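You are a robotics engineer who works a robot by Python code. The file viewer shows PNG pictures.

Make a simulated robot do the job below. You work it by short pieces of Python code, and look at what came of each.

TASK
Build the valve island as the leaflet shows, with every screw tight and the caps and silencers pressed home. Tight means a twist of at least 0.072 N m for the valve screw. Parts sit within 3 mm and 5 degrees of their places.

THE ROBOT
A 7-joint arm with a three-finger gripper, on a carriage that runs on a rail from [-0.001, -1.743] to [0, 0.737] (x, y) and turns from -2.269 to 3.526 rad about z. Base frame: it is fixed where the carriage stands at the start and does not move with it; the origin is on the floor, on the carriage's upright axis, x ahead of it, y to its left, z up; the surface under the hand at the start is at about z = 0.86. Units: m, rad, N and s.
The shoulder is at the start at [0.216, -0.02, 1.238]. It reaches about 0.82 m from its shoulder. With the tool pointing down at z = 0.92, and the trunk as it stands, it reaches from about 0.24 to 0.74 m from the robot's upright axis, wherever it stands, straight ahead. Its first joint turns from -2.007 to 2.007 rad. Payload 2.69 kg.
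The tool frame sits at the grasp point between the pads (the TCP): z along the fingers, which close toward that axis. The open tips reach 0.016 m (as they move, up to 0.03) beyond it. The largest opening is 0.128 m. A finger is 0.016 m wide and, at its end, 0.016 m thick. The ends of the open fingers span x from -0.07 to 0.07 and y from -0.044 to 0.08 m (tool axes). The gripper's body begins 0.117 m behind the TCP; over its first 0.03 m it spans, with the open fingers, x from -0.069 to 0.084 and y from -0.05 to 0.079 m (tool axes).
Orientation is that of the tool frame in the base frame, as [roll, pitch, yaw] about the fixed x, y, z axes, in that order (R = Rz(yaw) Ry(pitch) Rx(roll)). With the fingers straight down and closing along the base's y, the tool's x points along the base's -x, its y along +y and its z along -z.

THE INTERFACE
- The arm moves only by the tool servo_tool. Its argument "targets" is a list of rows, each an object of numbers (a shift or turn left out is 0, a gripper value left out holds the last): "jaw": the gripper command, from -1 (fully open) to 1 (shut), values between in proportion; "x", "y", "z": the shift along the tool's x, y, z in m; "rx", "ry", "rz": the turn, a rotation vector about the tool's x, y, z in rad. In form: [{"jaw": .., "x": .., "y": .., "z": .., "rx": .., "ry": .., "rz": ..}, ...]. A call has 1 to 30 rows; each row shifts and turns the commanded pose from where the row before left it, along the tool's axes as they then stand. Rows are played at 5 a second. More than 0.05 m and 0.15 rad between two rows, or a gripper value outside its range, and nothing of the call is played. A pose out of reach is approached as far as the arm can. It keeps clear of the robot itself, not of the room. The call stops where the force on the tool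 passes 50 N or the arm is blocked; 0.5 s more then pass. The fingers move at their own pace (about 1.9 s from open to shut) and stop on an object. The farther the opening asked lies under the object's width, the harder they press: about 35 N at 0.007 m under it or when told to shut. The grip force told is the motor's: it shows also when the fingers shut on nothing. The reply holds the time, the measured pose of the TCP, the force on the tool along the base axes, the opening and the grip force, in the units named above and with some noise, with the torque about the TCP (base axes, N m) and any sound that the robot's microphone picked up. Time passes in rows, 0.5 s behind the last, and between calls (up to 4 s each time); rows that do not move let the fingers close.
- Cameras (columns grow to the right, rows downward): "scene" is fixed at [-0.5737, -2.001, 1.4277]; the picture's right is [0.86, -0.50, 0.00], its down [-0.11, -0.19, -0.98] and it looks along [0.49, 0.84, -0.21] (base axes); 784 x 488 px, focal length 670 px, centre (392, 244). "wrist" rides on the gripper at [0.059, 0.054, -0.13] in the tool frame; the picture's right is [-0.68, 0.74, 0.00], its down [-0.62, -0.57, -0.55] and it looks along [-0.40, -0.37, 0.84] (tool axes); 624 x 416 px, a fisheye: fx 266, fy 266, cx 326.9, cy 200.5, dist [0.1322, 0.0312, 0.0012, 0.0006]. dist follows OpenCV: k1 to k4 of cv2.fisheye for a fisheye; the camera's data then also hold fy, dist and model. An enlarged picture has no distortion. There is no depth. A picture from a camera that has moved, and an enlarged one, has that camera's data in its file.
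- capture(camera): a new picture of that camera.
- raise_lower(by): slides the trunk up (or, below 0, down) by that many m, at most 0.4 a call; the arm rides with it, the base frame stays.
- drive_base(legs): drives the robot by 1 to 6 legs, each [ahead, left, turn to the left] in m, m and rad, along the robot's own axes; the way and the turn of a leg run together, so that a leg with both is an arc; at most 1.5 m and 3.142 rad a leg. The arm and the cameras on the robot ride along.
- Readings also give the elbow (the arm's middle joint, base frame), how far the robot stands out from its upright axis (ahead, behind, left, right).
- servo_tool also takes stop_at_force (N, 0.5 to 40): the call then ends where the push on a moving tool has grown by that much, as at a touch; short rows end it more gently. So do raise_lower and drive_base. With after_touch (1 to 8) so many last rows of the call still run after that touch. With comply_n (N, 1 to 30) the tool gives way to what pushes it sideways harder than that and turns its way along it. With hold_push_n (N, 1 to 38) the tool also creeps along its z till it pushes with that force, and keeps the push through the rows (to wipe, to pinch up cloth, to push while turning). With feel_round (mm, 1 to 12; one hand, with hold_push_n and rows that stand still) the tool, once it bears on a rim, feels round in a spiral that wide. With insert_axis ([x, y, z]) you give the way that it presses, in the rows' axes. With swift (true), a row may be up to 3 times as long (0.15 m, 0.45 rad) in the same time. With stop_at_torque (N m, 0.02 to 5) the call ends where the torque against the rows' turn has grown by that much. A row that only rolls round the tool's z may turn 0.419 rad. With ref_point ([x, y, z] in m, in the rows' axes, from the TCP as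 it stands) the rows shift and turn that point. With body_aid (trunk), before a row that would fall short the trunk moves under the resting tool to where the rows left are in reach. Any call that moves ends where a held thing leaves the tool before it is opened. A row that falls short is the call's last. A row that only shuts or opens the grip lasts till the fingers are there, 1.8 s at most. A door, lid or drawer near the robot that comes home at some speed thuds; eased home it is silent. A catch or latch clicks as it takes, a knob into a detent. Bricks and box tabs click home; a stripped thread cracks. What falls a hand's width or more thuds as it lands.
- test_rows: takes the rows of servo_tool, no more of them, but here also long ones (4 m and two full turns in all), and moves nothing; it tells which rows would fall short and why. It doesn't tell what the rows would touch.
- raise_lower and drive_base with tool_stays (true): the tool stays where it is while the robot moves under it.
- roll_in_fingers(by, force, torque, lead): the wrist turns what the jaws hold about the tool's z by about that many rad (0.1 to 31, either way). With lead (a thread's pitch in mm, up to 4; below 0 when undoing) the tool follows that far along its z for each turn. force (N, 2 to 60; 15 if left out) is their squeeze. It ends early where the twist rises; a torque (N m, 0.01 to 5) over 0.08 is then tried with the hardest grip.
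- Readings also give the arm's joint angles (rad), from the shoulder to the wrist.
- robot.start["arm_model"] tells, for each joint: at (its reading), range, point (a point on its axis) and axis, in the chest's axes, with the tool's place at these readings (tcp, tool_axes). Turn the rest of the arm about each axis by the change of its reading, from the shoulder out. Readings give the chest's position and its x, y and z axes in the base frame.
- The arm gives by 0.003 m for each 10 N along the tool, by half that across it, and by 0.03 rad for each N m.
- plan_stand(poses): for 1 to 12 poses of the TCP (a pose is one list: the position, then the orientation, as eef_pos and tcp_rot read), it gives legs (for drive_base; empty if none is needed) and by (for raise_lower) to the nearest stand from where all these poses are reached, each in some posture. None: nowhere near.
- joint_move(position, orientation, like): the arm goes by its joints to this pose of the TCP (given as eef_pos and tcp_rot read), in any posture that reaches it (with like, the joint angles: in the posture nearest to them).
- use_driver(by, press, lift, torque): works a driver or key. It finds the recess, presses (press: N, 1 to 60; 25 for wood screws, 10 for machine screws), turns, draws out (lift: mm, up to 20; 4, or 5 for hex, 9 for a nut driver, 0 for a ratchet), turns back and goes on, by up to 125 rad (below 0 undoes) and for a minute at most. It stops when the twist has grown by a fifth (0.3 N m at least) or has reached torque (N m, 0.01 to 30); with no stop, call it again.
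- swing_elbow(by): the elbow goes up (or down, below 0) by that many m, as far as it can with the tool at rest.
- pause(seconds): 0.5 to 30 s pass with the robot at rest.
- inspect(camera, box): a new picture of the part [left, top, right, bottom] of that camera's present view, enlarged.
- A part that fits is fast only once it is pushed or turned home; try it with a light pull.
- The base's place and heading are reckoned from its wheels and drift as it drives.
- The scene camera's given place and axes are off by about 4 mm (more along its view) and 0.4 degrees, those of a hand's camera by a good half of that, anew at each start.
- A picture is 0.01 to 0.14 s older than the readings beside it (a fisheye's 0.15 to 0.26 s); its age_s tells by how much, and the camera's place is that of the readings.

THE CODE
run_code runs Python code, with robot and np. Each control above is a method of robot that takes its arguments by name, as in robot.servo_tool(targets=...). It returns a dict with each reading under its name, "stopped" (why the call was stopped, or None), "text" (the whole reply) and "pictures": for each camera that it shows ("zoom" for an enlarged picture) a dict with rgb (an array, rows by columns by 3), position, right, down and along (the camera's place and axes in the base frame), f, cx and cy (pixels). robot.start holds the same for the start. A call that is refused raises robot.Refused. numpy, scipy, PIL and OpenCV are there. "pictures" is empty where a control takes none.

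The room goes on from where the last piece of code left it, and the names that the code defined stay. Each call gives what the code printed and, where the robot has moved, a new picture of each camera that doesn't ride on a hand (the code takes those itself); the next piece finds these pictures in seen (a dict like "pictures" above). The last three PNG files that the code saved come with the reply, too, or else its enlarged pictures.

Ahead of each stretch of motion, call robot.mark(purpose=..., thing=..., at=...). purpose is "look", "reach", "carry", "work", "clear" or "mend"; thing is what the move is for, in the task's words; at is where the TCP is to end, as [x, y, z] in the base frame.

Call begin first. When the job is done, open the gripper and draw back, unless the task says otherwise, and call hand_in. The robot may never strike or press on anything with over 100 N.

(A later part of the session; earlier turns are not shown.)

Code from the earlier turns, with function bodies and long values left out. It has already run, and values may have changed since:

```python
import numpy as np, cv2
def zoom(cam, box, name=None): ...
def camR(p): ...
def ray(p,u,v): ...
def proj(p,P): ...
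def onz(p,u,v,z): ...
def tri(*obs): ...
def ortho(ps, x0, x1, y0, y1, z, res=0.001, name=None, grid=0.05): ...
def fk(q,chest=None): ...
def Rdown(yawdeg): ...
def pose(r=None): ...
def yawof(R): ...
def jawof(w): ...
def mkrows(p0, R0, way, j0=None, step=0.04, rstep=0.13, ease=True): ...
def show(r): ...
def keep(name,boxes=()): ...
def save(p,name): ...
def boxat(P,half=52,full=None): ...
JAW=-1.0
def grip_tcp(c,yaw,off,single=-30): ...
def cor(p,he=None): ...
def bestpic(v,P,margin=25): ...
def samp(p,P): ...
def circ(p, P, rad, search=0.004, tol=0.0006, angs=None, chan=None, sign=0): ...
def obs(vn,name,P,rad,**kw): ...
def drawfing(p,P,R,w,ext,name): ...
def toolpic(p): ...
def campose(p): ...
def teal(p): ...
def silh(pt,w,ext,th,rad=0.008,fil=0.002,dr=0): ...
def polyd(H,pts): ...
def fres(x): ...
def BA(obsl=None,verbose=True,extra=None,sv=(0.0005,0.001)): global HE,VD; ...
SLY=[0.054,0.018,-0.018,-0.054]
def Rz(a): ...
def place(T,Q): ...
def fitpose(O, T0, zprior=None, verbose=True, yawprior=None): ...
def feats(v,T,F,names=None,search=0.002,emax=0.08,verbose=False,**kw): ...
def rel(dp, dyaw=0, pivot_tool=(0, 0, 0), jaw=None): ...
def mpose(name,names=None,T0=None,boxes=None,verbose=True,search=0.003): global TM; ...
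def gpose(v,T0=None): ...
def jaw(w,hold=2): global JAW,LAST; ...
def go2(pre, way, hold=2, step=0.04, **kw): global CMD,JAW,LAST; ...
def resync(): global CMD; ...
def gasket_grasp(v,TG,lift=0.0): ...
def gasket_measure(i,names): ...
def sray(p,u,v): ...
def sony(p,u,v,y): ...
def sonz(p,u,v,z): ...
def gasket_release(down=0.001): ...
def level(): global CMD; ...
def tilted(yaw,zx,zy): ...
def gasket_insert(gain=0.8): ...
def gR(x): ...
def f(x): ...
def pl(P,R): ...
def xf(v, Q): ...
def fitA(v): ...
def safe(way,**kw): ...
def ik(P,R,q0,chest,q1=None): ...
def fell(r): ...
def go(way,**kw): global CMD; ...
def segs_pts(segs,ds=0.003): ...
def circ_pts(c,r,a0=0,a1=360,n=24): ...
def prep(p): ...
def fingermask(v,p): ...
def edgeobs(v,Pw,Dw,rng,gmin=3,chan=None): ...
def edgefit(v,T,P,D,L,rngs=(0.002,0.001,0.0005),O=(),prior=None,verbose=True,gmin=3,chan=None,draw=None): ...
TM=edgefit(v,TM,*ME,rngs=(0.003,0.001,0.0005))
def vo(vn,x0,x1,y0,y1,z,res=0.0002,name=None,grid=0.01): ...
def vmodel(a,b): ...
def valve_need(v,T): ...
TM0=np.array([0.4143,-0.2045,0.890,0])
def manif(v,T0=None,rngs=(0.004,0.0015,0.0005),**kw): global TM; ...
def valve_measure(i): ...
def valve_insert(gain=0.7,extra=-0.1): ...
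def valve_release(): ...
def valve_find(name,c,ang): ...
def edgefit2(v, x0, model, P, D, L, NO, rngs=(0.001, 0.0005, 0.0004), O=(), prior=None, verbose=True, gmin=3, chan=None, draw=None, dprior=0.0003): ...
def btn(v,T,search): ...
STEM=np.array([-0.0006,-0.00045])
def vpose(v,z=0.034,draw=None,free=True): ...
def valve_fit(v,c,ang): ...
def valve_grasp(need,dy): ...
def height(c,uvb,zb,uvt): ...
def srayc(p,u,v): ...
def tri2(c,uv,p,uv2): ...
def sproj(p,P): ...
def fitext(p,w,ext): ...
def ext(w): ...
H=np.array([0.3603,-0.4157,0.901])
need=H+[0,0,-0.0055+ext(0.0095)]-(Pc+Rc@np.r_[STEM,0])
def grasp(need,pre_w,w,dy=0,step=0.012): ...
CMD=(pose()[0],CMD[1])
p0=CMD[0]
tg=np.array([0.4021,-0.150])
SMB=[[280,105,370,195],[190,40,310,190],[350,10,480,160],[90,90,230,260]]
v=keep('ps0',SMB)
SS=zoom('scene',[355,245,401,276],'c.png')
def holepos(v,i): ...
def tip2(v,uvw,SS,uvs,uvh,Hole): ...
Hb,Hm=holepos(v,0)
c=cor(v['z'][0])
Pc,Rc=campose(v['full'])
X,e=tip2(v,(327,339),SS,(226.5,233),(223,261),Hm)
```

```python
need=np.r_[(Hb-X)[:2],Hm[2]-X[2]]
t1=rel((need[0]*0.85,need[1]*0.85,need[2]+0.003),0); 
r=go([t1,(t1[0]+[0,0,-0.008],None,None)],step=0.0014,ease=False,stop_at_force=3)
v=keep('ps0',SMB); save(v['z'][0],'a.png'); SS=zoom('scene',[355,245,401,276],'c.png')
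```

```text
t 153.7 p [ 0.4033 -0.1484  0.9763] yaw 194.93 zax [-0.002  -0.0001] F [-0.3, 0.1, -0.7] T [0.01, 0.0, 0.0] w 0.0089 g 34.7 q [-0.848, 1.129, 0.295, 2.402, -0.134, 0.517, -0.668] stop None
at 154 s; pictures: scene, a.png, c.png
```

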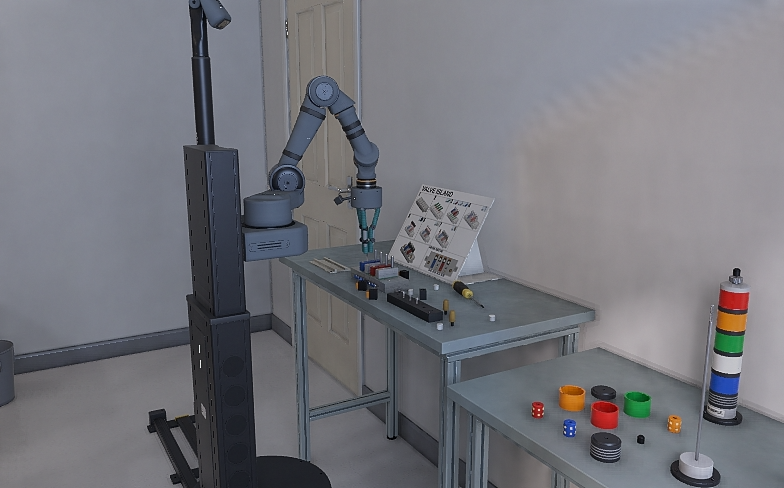

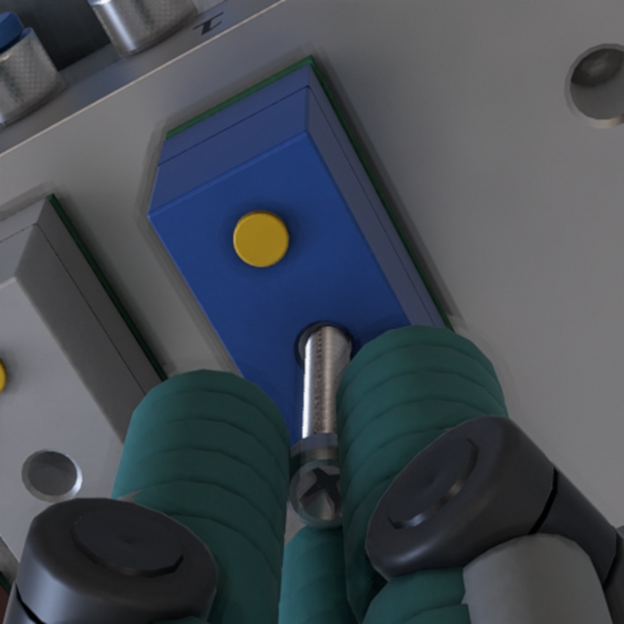

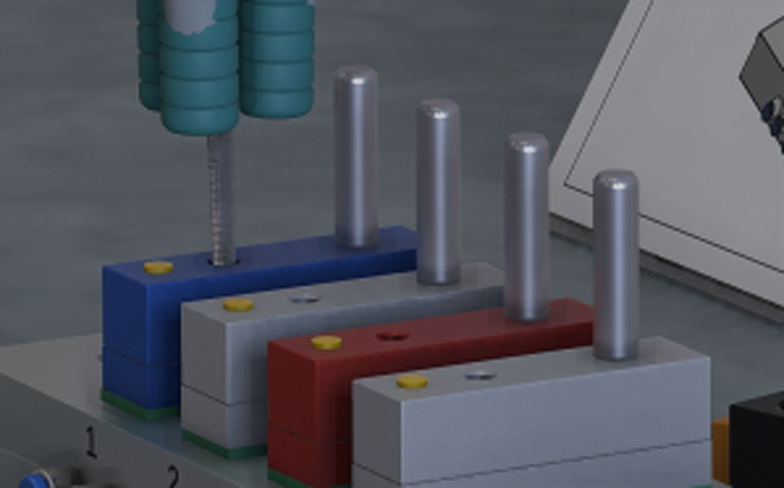

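```python
p0=CMD[0]
r=go([(p0+[0,0,-0.02],None,None)],step=0.004,ease=False,stop_at_force=4,post=[{'z':0.001}]*8)
print(r['text'])
v=keep('ps0',SMB); save(v['z'][0],'a.png'); SS=zoom('scene',[355,245,401,276],'c.png')
```

```text
t 156.9 p [ 0.4032 -0.1494  0.9492] yaw 194.93 zax [-0.002  -0.0001] F [-0.5, -1.5, -0.8] T [-0.03, 0.0, 0.01] w 0.0089 g 34.8 q [-0.892, 1.185, 0.401, 2.396, -0.106, 0.4, -0.648] stop stopped in row 13: the force on the tool changed by as much as was asked; the commanded pose now lies on the row's line, as far along as the tool got
clock: 156.9
eef_pos: [0.4032, -0.1494, 0.9492]
tcp_rot: [-3.142, -0.002, -2.881]
wrist_force: [-0.5, -1.5, -0.8]
torque: [-0.03, 0.0, 0.01]
gripper_width: 0.0089
grasp_force: 34.8
joint angles: [-0.892, 1.185, 0.401, 2.396, -0.106, 0.4, -0.648]
elbow: [0.2963, -0.1174, 1.4361]
joints allow a turn about the tool's z of: [3.665, -2.443]
trunk travel left (down, up): [-0.802, 0.188]
robot x, y, heading: [-0.0017, -0.1979, -0.005]
stands out: [0.465, 0.219, 1.144, 1.756]
chest position: [0.0, -0.1971, 1.186]
chest axes: [[1.0, 0.0, 0.0001], [0.0, 1.0, 0.0001], [-0.0001, -0.0001, 1.0]]
stops so far: 1
stopped in row 13: the force on the tool changed by as much as was asked; the commanded pose now lies on the row's line, as far along as the tool got
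at 157 s; pictures: scene, a.png, c.png
```

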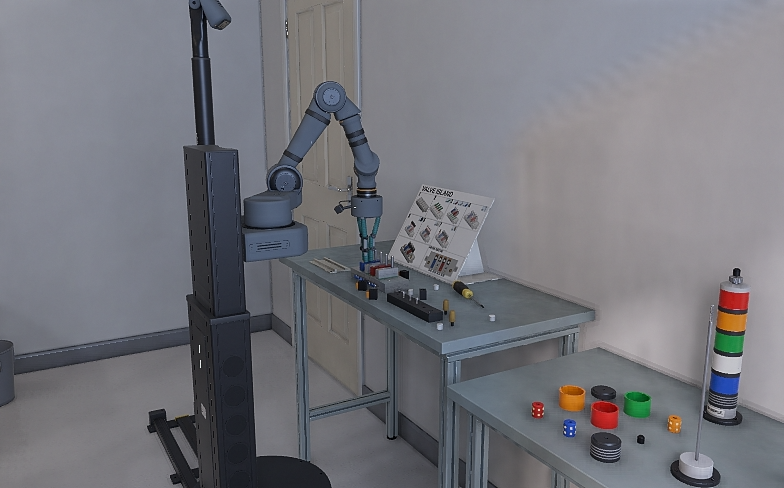

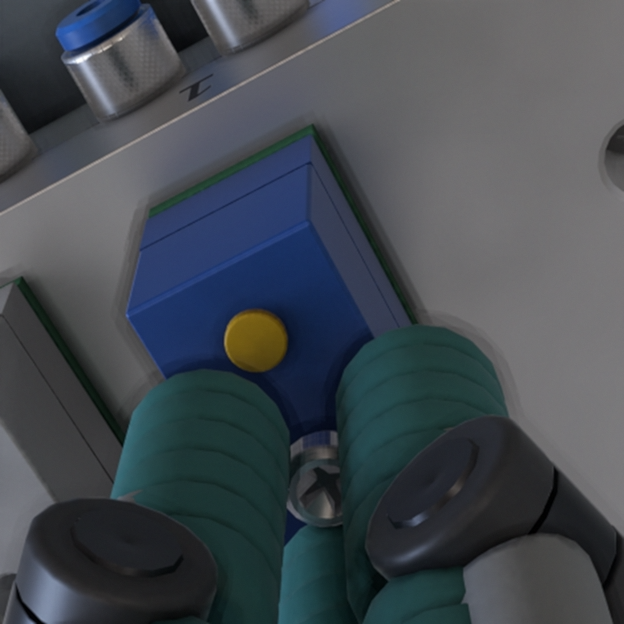

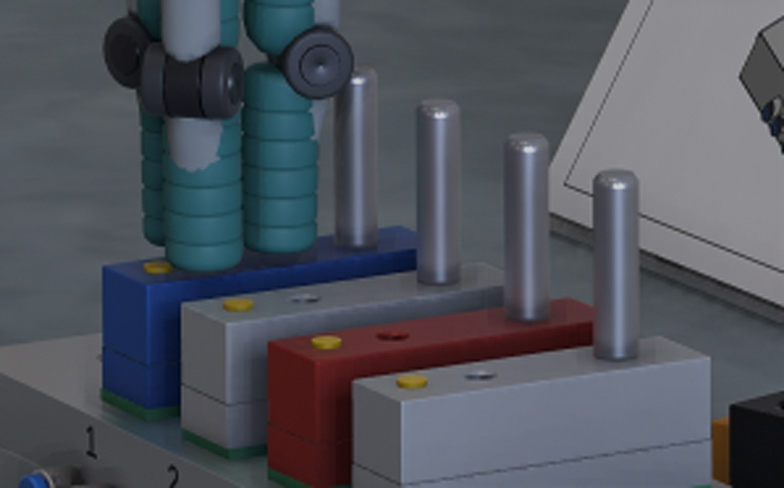

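```python
robot.mark(purpose='work',thing='valve screw',at=[0.4032,-0.1494,0.947])
r=robot.roll_in_fingers(by=6.3,force=15,torque=0.1,lead=0.8); LAST=r; print(r['text'])
v=keep('ps0',SMB); save(v['z'][0],'a.png'); SS=zoom('scene',[355,245,401,276],'c.png')
```

```text
clock: 172.8
eef_pos: [0.4028, -0.1499, 0.9472]
tcp_rot: [-3.138, -0.007, 0.237]
wrist_force: [-0.1, 0.6, 0.0]
mean force: [0.18, 0.26, 0.01]
torque: [-0.01, 0.0, 0.0]
gripper_width: 0.0151
grasp_force: 0.1
joint angles: [-0.963, 1.283, 0.421, 2.358, -0.084, 0.415, 2.461]
elbow: [0.2914, -0.1174, 1.4324]
trunk travel left (down, up): [-0.802, 0.188]
robot x, y, heading: [-0.0017, -0.1979, -0.005]
stands out: [0.498, 0.218, 1.144, 1.756]
chest position: [0.0, -0.1969, 1.1858]
chest axes: [[1.0, 0.0, 0.0001], [0.0, 1.0, -0.0001], [-0.0001, 0.0001, 1.0]]
stops so far: 1
fingers rolled: 6.301
strokes: 3
at 173 s; pictures: scene, a.png, c.png
```

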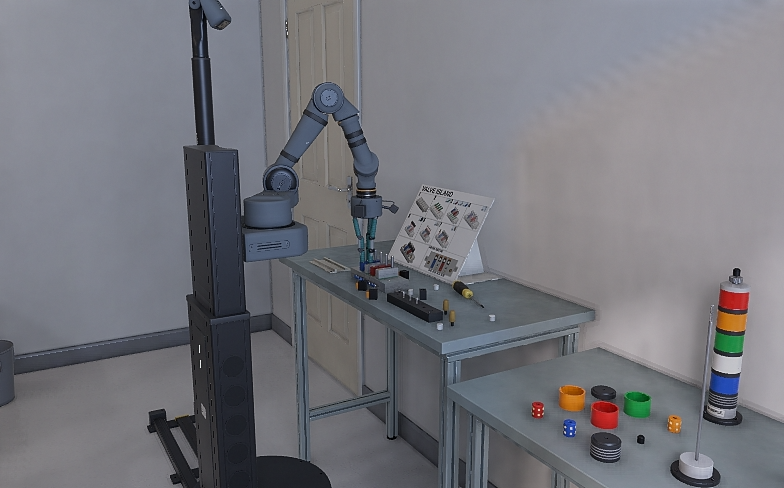

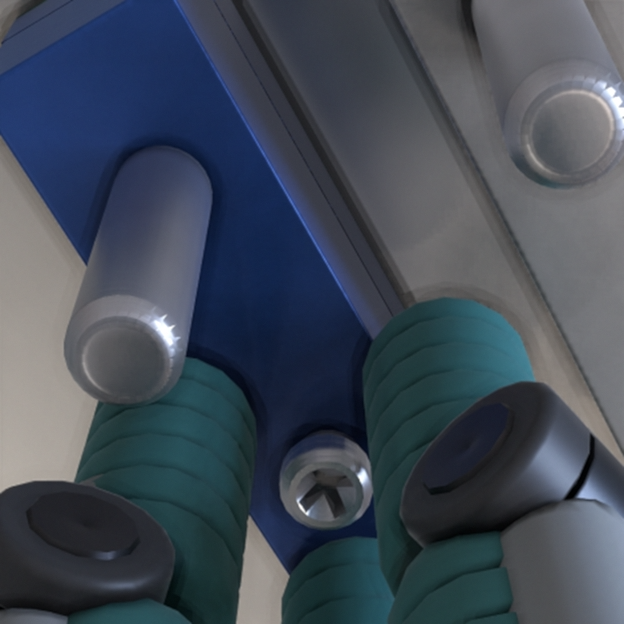

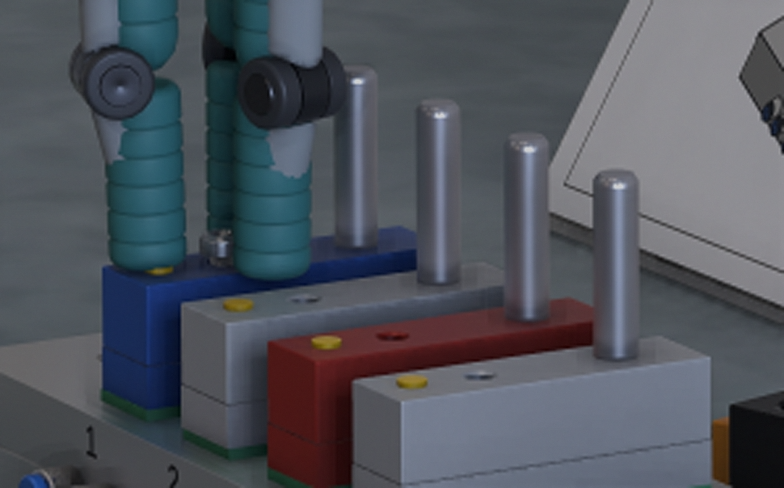

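```python
def autoview(name,extra=()):
    f=robot.capture(camera='wrist')['pictures']['wrist']
    bx=[[280,105,370,195]]+[boxat(place(TM0,(x,y,0)),h,f) for x,y,h in [(0,0.085,75),(0,-0.085,75),(-0.03,0,65),(0.03,0,65)]]+list(extra)
    return keep(name,bx)
v=autoview('w0'); manif(v); Pc,Rc=campose(v['full'])
def headinfo(v,i,uv):
    Pc,Rc=campose(v['full']); Hm=place(TM,(-0.012,SLY[i],0.028)); c=cor(v['z'][0]); o,d=ray(c,*uv); t=((Hm-o)[:2]@d[:2])/(d[:2]@d[:2]); X=o+t*d
    w=v['r']['gripper_width']
    print('head top over valve %.2f'%((X[2]-Hm[2])*1e3),'miss',(X-Hm)[:2]*1e3,'TCP over valve %.2f'%((Pc[2]-Hm[2])*1e3),'tips over valve now %.2f shut %.2f'%((Pc[2]-Hm[2]-ext(w))*1e3,(Pc[2]-Hm[2]-0.027)*1e3),'axis off',((Pc+Rc@np.r_[STEM,0.025])-Hm)[:2]*1e3)
headinfo(v,0,(326,493)); save(v['full'],'b.png')
p=zoom('scene',[362,255,376,265]); print(p['f']); save(cv2.resize(p['rgb'][144:344,242:542],None,fx=3,fy=3,interpolation=cv2.INTER_CUBIC),'a.png')
```

```text
efit [ 0.4158 -0.2037  0.8908] yaw -0.06 {0: (33, -0.25), 1: (76, 0.01), 2: (24, 0.04), 3: (26, -0.02)} inl 0.77
head top over valve 6.56 miss [-0.1111 -0.1939] TCP over valve 29.25 tips over valve now 1.33 shut 2.25 axis off [-0.7587  0.241 ]
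10726.2
at 173 s; pictures: b.png, a.png
```

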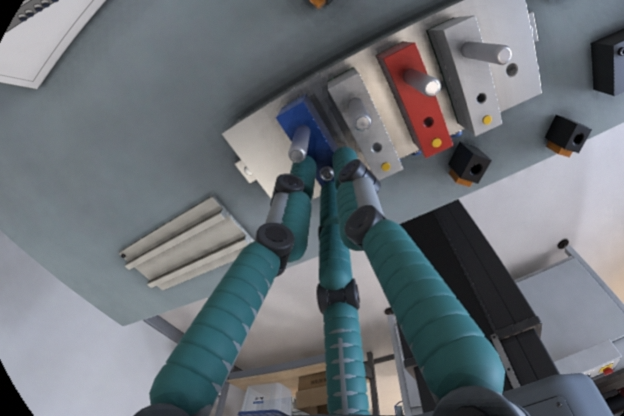

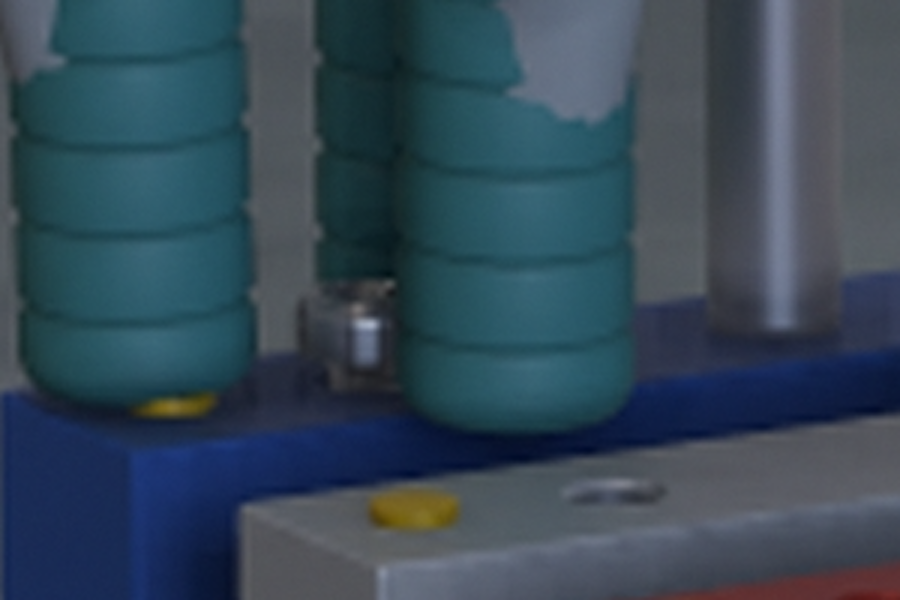

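```python
r=robot.roll_in_fingers(by=28,force=15,torque=0.1,lead=0.05); LAST=r; print(r['text'])
v=autoview('w0'); manif(v); save(v['z'][0],'b.png')
def bigscene(P,name='a.png',half=(150,100)):
    p0=seen['scene']; u=sproj(p0,np.array(P)); p=zoom('scene',[int(u[0])-7,int(u[1])-5,int(u[0])+7,int(u[1])+5]); u=sproj(p,np.array(P)).astype(int)
    save(cv2.resize(p['rgb'][max(u[1]-half[1],0):u[1]+half[1],max(u[0]-half[0],0):u[0]+half[0]],None,fx=3,fy=3,interpolation=cv2.INTER_CUBIC),name); return p
bigscene((0.4026,-0.15,0.925));
```

```text
clock: 252.6
eef_pos: [0.4027, -0.1497, 0.947]
tcp_rot: [3.136, -0.012, 0.057]
wrist_force: [0.3, -0.7, -0.3]
mean force: [0.16, -0.01, 0.14]
torque: [0.02, 0.0, 0.04]
gripper_width: 0.0157
grasp_force: 0.0
joint angles: [-0.822, 1.1, 0.372, 2.461, -0.087, 0.344, 2.723]
elbow: [0.2987, -0.1185, 1.4382]
trunk travel left (down, up): [-0.802, 0.188]
robot x, y, heading: [-0.0017, -0.1979, -0.005]
stands out: [0.488, 0.219, 1.144, 1.756]
chest position: [-0.0009, -0.1982, 1.1837]
chest axes: [[1.0, 0.0, 0.0], [0.0, 1.0, 0.0], [0.0, 0.0, 1.0]]
stops so far: 1
fingers rolled: 19.042
strokes: 9
  efit [ 0.4153 -0.2051  0.8905] yaw -0.09 {0: (37, -0.06), 1: (62, 0.04), 2: (20, 0.08), 3: (16, -0.02)} inl 0.81
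at 253 s; pictures: scene, b.png, a.png
```

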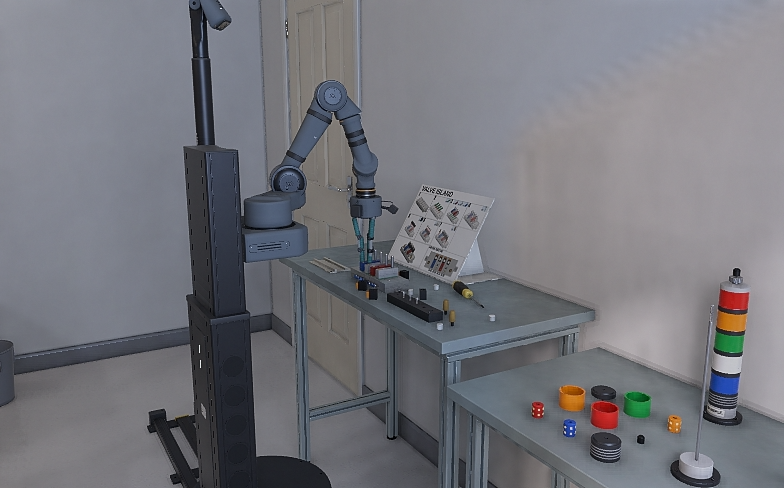

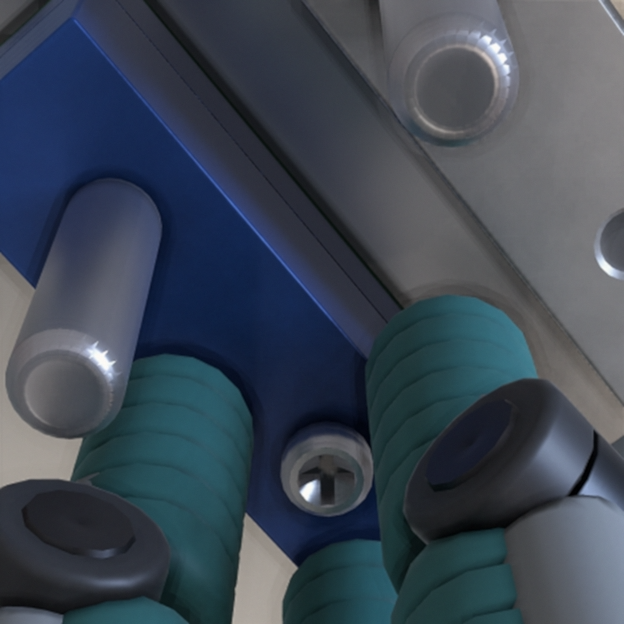

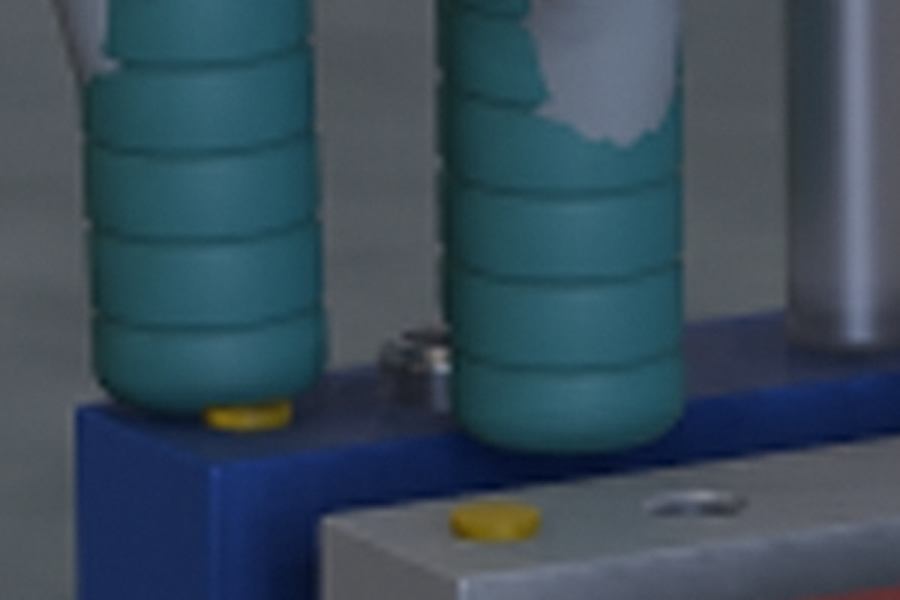

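```python
headinfo(v,0,(325,479)); print(r.keys(), r['stopped'])
```

```text
head top over valve 4.37 miss [0.1182 0.1428] TCP over valve 29.14 tips over valve now 1.14 shut 2.14 axis off [-0.854   0.8759]
dict_keys(['stopped', 'text', 'clock', 'eef_pos', 'tcp_rot', 'wrist_force', 'mean force', 'torque', 'gripper_width', 'grasp_force', 'joint angles', 'elbow', 'trunk travel left (down, up)', 'robot x, y, heading', 'stands out', 'chest position', 'chest axes', 'stops so far', 'fingers rolled', 'strokes', 'pictures']) None
at 253 s; pictures: none, as the robot has not moved
```

```python
r=robot.roll_in_fingers(by=9,force=15,torque=0.1,lead=0.05); LAST=r; print(r['text'])
v=autoview('w0'); manif(v); save(v['z'][0],'b.png'); bigscene((0.4026,-0.15,0.925));
```

```text
clock: 282.6
eef_pos: [0.4027, -0.1495, 0.947]
tcp_rot: [-3.137, 0.01, 2.822]
wrist_force: [0.2, 0.1, 0.2]
mean force: [0.1, -0.11, -0.06]
torque: [0.01, 0.01, 0.01]
gripper_width: 0.0145
grasp_force: 0.0
joint angles: [-0.653, 0.857, 0.332, 2.552, -0.101, 0.286, 0.072]
elbow: [0.3102, -0.1288, 1.4419]
trunk travel left (down, up): [-0.8, 0.19]
robot x, y, heading: [-0.0017, -0.1979, -0.005]
stands out: [0.474, 0.218, 1.144, 1.756]
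chest position: [-0.0009, -0.1982, 1.1837]
chest axes: [[1.0, 0.0, 0.0], [0.0, 1.0, 0.0], [0.0, 0.0, 1.0]]
stops so far: 1
fingers rolled: 1.763
strokes: 4
stopped: the twist at the wrist rose to the torque asked for
  efit [ 0.415  -0.2036  0.8895] yaw -0.03 {0: (76, 0.0), 1: (34, 0.0), 2: (28, -0.01), 3: (10, -0.02)} inl 0.89
at 283 s; pictures: scene, b.png, a.png
```

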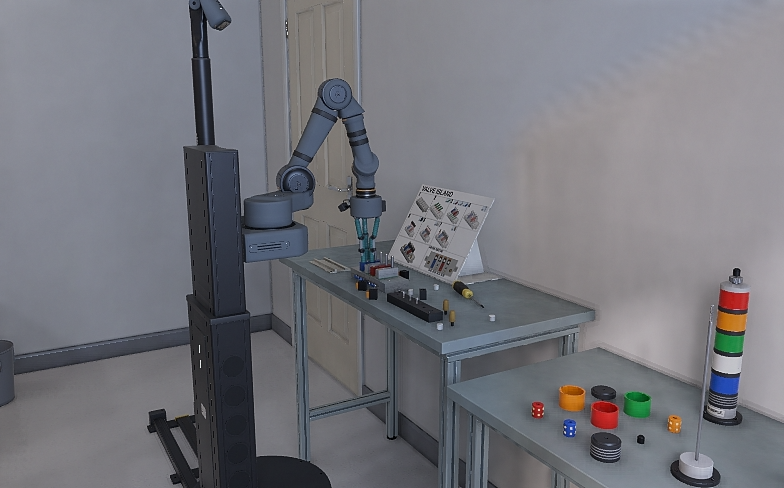

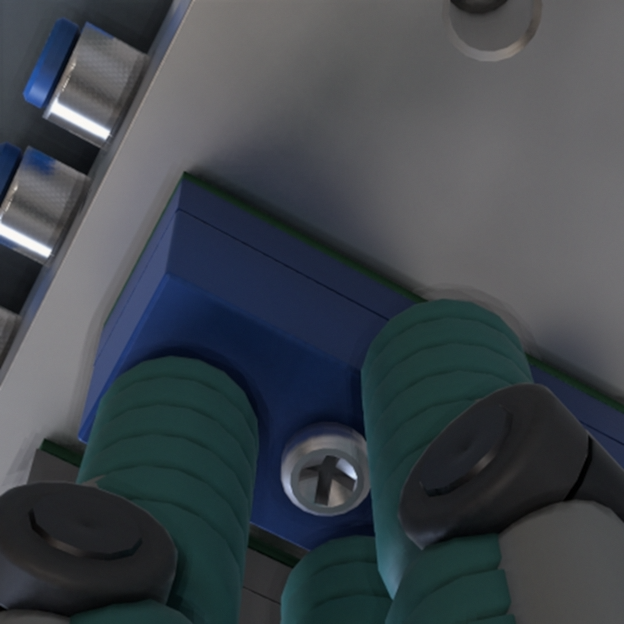

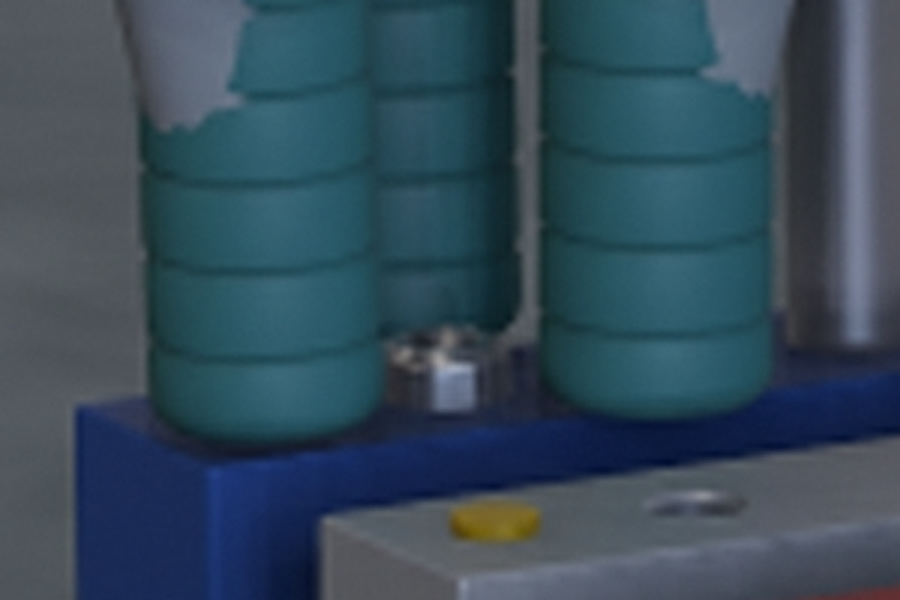

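```python
headinfo(v,0,(327,480)); print(r['stopped'])
p=zoom('wrist',[305,150,345,190],'b.png')
```

```text
head top over valve 4.43 miss [0.1041 0.0593] TCP over valve 29.49 tips over valve now 1.65 shut 2.49 axis off [ 0.4464 -0.8541]
the twist at the wrist rose to the torque asked for
at 283 s; pictures: b.png
```

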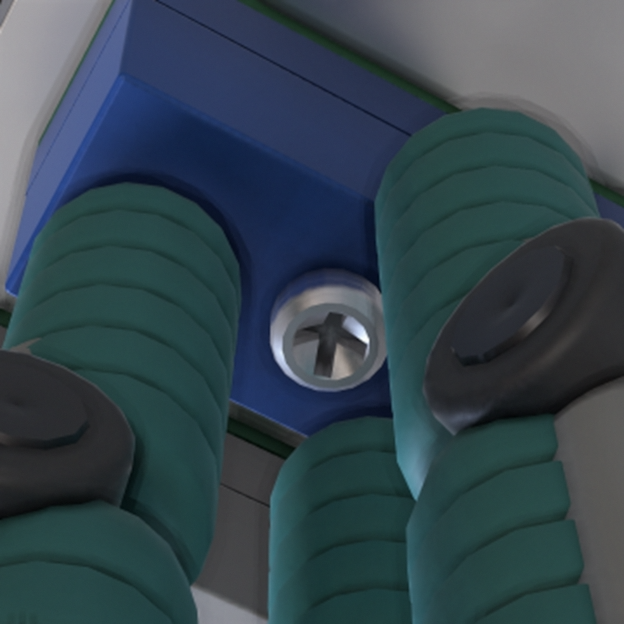

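```python
AX=np.array([-0.2e-3,-0.1e-3])
def to_screw(k,yaw=195):
    global JAW
    resync(); JAW=jawof(LAST['gripper_width']); p0=CMD[0]
    sc=np.array([0.3597,-0.4155-0.034*k])
    robot.mark(purpose='clear',thing='valve screw',at=[p0[0],p0[1],0.99])
    y0=yawof(CMD[1]); 
    r=safe([(p0+[-0.002,0,0.04],Rdown(y0),None)])
    robot.mark(purpose='reach',thing='valve screw',at=[*sc,0.923])
    ym=y0+((yaw-y0))*0.5
    r=safe([((0.385,(p0[1]+sc[1])/2,0.99),Rdown(ym),jawof(0.022)),((*sc,0.965),Rdown(yaw),None),((*sc,0.94),None,None)],hold=2)
    v=keep('s',[[285,115,370,200]]); save(v['z'][0],'b.png'); return v
v=to_screw(1); bigscene((0.4026,-0.15,0.925));
```

```text
t 283.5 p [ 0.401  -0.1495  0.9857] yaw 161.63 zax [ 0.0008 -0.004 ] F [0.6, 0.3, -0.8] T [0.01, 0.01, 0.05] w 0.0145 g 0.1 q [-0.696, 0.927, 0.19, 2.484, -0.145, 0.541, -0.04] stop None
t 286.4 p [ 0.3587 -0.4491  0.9398] yaw 194.93 zax [ 0.0029 -0.003 ] F [-0.2, 0.2, 0.5] T [0.0, -0.02, 0.0] w 0.022 g 0.0 q [-0.183, 1.278, 0.536, 2.129, -0.14, 0.548, -1.497] stop None
at 286 s; pictures: scene, b.png, a.png
```

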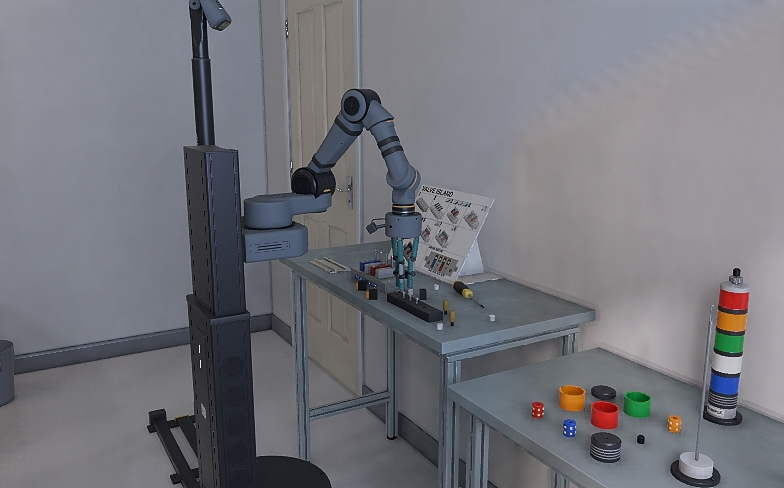

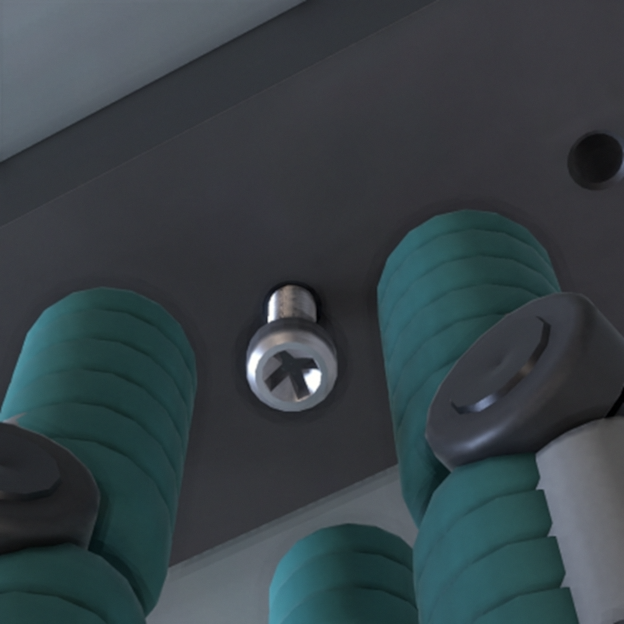

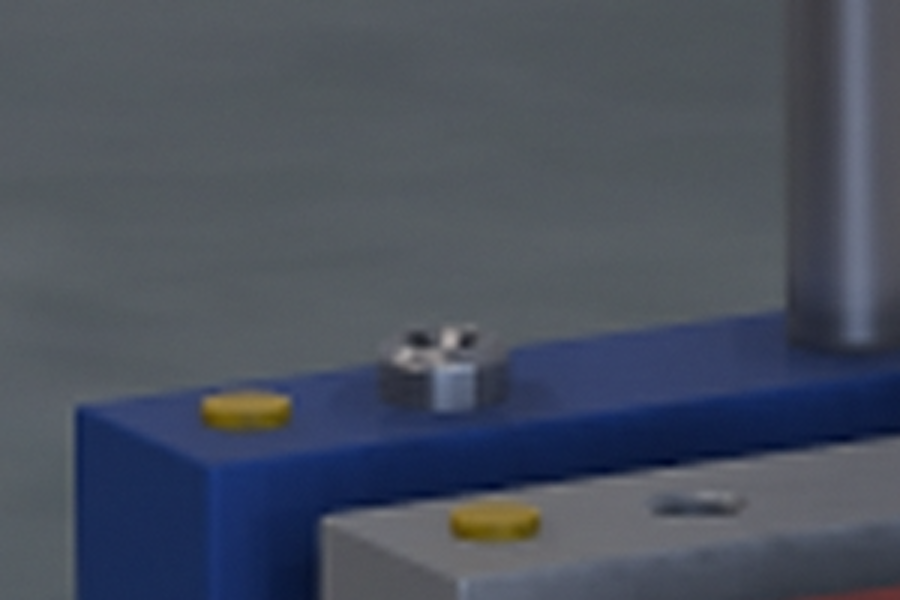

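```python
def screw_grasp(v,uv):
    Pc,Rc=campose(v['full']); zoff=(Pc[2]-pose()[0][2])*0.7
    H=onz(cor(v['z'][0]),*uv,0.9012+zoff); need=H+[0,0,-0.0052+0.027]-(Pc+Rc@np.r_[AX,0.025]+[0,0,0.025]); print(H,Pc,need)
    return grasp(need,0.016,0.002)
def screw_carry(i):
    global CMD
    CMD=(pose()[0],CMD[1]); p0=CMD[0]; tg=np.array([0.4028,-0.1492-0.036*i])
    robot.mark(purpose='carry',thing='valve screw',at=[*tg,0.95])
    r=safe([(p0+[0,0,0.04],None,None),((0.372,p0[1]+0.045,0.995),None,None),((tg[0]-0.003,tg[1]-0.03,0.995),None,None),((*tg,0.993),None,None),((*tg,0.986),None,None)],hold=2,step=0.035)
    v=autoview('ps'); save(v['z'][0],'a.png'); SS=zoom('scene',[355,245,401,276],'c.png'); manif(v); return v,SS
r=screw_grasp(v,(293,375)); assert 0.0075<r['gripper_width']<0.0105
v,SS=screw_carry(1)
```

```text
[ 0.3587 -0.4518  0.9019] [ 0.3589 -0.4503  0.9409] [-0.0004 -0.0014 -0.0171]
t 288.2 p [ 0.3582 -0.4511  0.9232] yaw 194.99 zax [ 0.0023 -0.001 ] F [-0.1, 0.9, 0.9] T [-0.01, -0.01, 0.01] w 0.009 g 34.8 q [-0.187, 1.285, 0.59, 2.128, -0.124, 0.489, -1.484] stop None
t 291.1 p [ 0.4041 -0.1847  0.9857] yaw 194.99 zax [ 0.0023 -0.001 ] F [-0.4, -0.1, 0.4] T [0.0, -0.03, 0.05] w 0.009 g 34.8 q [-0.731, 1.112, 0.239, 2.4, -0.15, 0.579, -0.791] stop None
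  efit [ 0.4155 -0.2041  0.8905] yaw -0.13 {0: (76, 0.0), 1: (39, -0.01), 2: (28, 0.01), 3: (28, 0.0)} inl 0.91
at 291 s; pictures: scene, a.png, c.png
```

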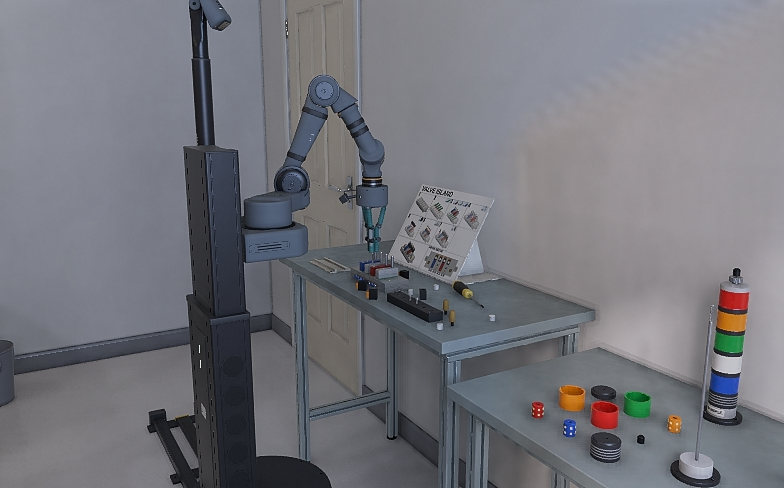

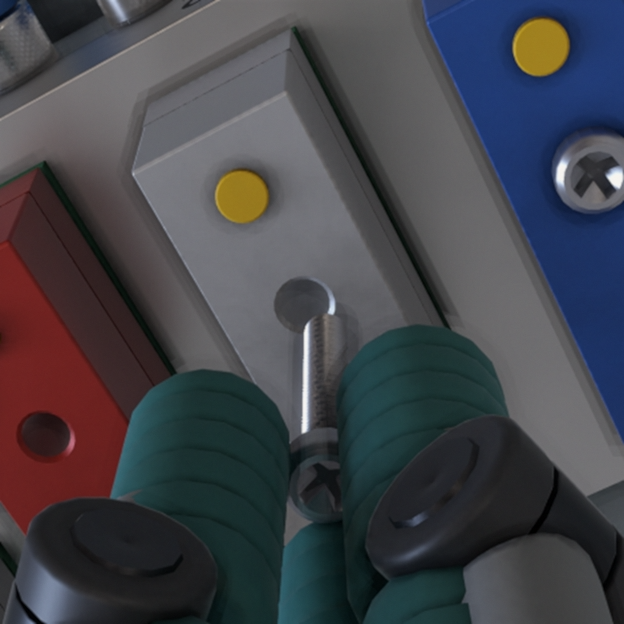

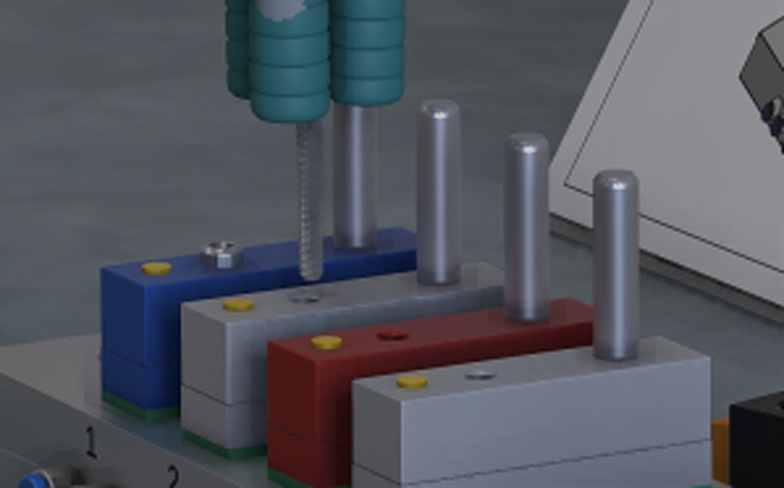

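```python
def screw_insert(i,uvw,uvs,uvh,uvhw):
    Hb,Hm=holepos(v,i); c=cor(v['z'][0]); Hw=onz(c,*uvhw,Hm[2]); print(Hb,Hm,Hw)
    Pc,Rc=campose(v['full']); X,e=tip2(v,uvw,SS,uvs,uvh,Hw); need=Hw-X; print('tip in tool',Rc.T@(X-Pc),e,'need',need)
    t1=rel((need[0]*0.85,need[1]*0.85,need[2]+0.0025),0)
    r=go([t1,(t1[0]+[0,0,-0.007],None,None)],step=0.0014,ease=False,stop_at_force=3)
    if r['stopped']: return r
    r=go([(CMD[0]+[0,0,-0.02],None,None)],step=0.004,ease=False,stop_at_force=4,post=[{'z':0.001}]*8)
    return r
r=screw_insert(1,(325,332),(312.5,276),(304,297),(305,305))
v=autoview('w'); manif(v); save(v['z'][0],'a.png'); headinfo(v,1,(320,490))
```

```text
[ 0.4032 -0.1865  0.9187] [ 0.4035 -0.1861  0.9187] [ 0.4035 -0.1864  0.9187]
tip in tool [-0.0005 -0.0003  0.0637] 2.149204935354552e-05 need [-0.0027 -0.0013 -0.0038]
t 292.8 p [ 0.4028 -0.1861  0.9778] yaw 194.93 zax [ 0.0023 -0.001 ] F [0.8, -0.4, 0.0] T [0.0, 0.0, 0.01] w 0.009 g 34.9 q [-0.731, 1.122, 0.262, 2.417, -0.14, 0.532, -0.787] stop None
t 295.7 p [ 0.4023 -0.1859  0.9501] yaw 194.99 zax [ 0.0043 -0.0005] F [1.6, 1.4, -1.2] T [0.03, -0.03, 0.0] w 0.009 g 34.9 q [-0.808, 1.218, 0.382, 2.402, -0.106, 0.41, -0.775] stop None
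  efit [ 0.4147 -0.2044  0.8881] yaw 0.03 {0: (76, -0.01), 1: (30, 0.12), 2: (28, 0.01), 3: (28, -0.02)} inl 0.94
head top over valve 9.11 miss [-0.3052 -0.5799] TCP over valve 32.68 tips over valve now 5.65 shut 5.68 axis off [ 0.5198 -0.4053]
at 296 s; pictures: scene, a.png
```

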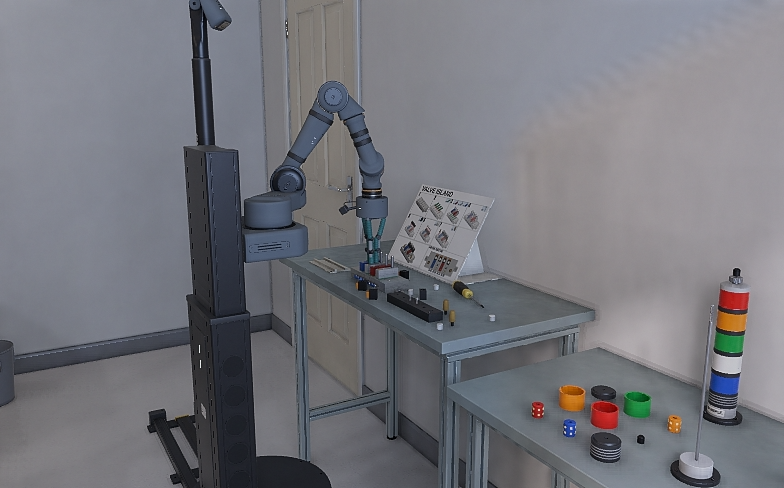

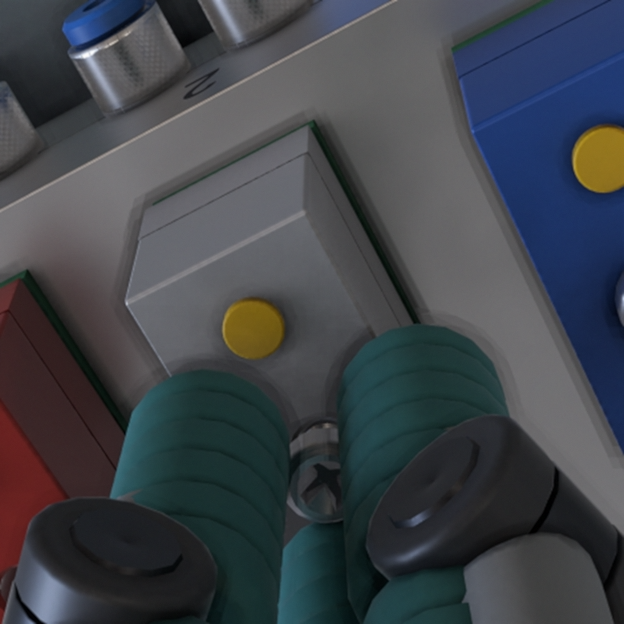

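```python
r=go([(CMD[0]+[0,0,-0.0028],None,None)],step=0.0007,ease=False,stop_at_force=3)
v=autoview('w'); manif(v); headinfo(v,1,(320,490))
robot.mark(purpose='work',thing='valve screw',at=[0.4028,-0.186,0.947])
r=robot.roll_in_fingers(by=12.5,force=15,torque=0.1,lead=0.4); LAST=r; show(r); print(r['fingers rolled'],r['strokes'])
v=autoview('w'); manif(v); save(v['z'][0],'b.png'); bigscene((0.4026,-0.186,0.925));
```

```text
t 296.6 p [ 0.4033 -0.1855  0.95  ] yaw 195.10 zax [-0.0018 -0.0011] F [-0.2, -0.3, -0.3] T [0.0, 0.05, 0.02] w 0.009 g 34.5 q [-0.806, 1.215, 0.387, 2.398, -0.106, 0.414, -0.773] stop stopped in row 2: the force on the tool changed by as much as was asked; the commanded pose now lies on the row's line, as far along as the tool got
  efit [ 0.4149 -0.2027  0.8902] yaw -0.01 {0: (76, -0.01), 1: (27, 0.13), 2: (28, 0.01), 3: (28, -0.01)} inl 0.95
head top over valve 8.65 miss [-0.2477 -0.472 ] TCP over valve 31.41 tips over valve now 4.39 shut 4.41 axis off [ 0.953  -0.4933]
t 331.1 p [ 0.4034 -0.1857  0.9483] yaw 18.28 zax [-0.003   0.0028] F [-0.1, 0.2, -0.1] T [0.01, 0.01, 0.03] w 0.0145 g 0.0 q [-0.834, 1.251, 0.401, 2.377, -0.101, 0.422, 2.292] stop None
12.497 5
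  efit [ 0.4162 -0.2047  0.8897] yaw -0.03 {0: (37, -0.16), 1: (76, 0.02), 2: (28, 0.03), 3: (28, -0.02)} inl 0.73
at 331 s; pictures: scene, b.png, a.png
```

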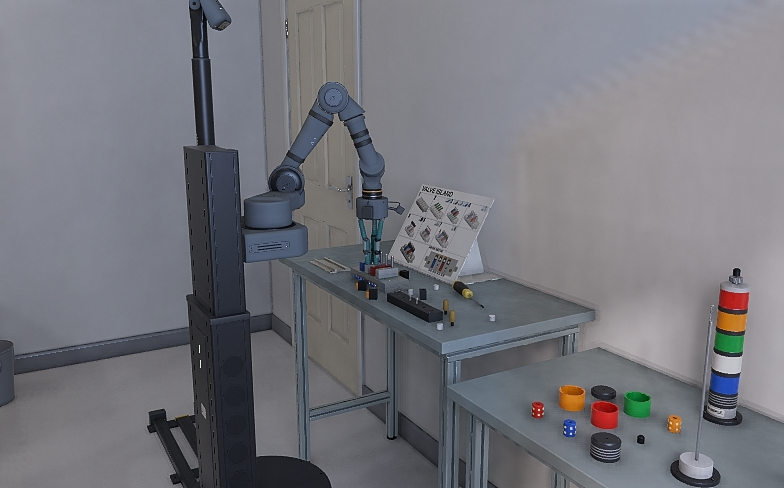

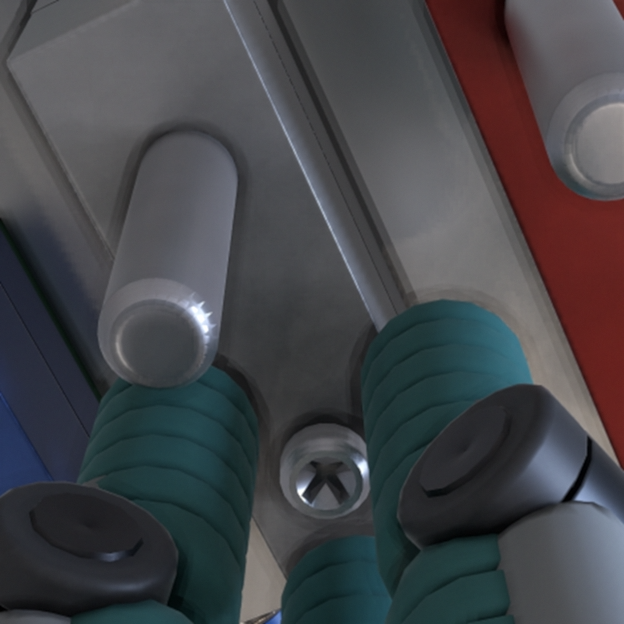

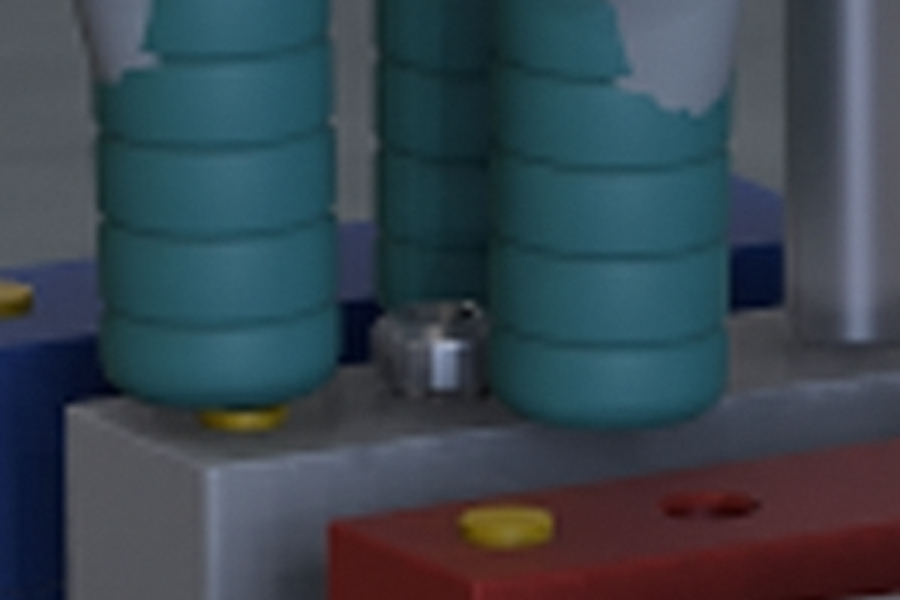

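```python
headinfo(v,1,(326,482))
def tipsover(v,i):
    Pc,Rc=campose(v['full']); return Pc[2]-place(TM,(-0.012,SLY[i],0.028))[2]-0.027
def finish(i,remain):
    global LAST
    h=tipsover(v,i); lead=float(np.clip((h-0.0024)*1e3/(remain/0.8),0.03,0.8)); print('lead',lead)
    r=robot.roll_in_fingers(by=19,force=15,torque=0.1,lead=lead); LAST=r; show(r); print(r['fingers rolled'],r['strokes']); return r
r=finish(1,1.8)
v=autoview('w'); manif(v); save(v['z'][0],'b.png'); bigscene((0.4026,-0.186,0.925)); print(tipsover(v,1))
```

```text
head top over valve 5.88 miss [-0.0586 -0.13  ] TCP over valve 30.06 tips over valve now 2.21 shut 3.06 axis off [-1.1366  0.4074]
lead 0.2915889031549411
t 387.6 p [ 0.403  -0.1861  0.9468] yaw 27.44 zax [ 0.0017 -0.0032] F [0.4, -0.1, 0.1] T [0.05, -0.01, 0.0] w 0.0145 g 0.2 q [-0.778, 1.178, 0.387, 2.419, -0.103, 0.384, 2.171] stop it turns too hard, or the strokes slip, at about 0.09 N m
12.217 7
  efit [ 0.4167 -0.2039  0.8898] yaw -0.13 {0: (40, -0.18), 1: (76, 0.02), 2: (28, 0.07), 3: (28, -0.02)} inl 0.77
0.0017664158581307786
at 388 s; pictures: scene, b.png, a.png
```

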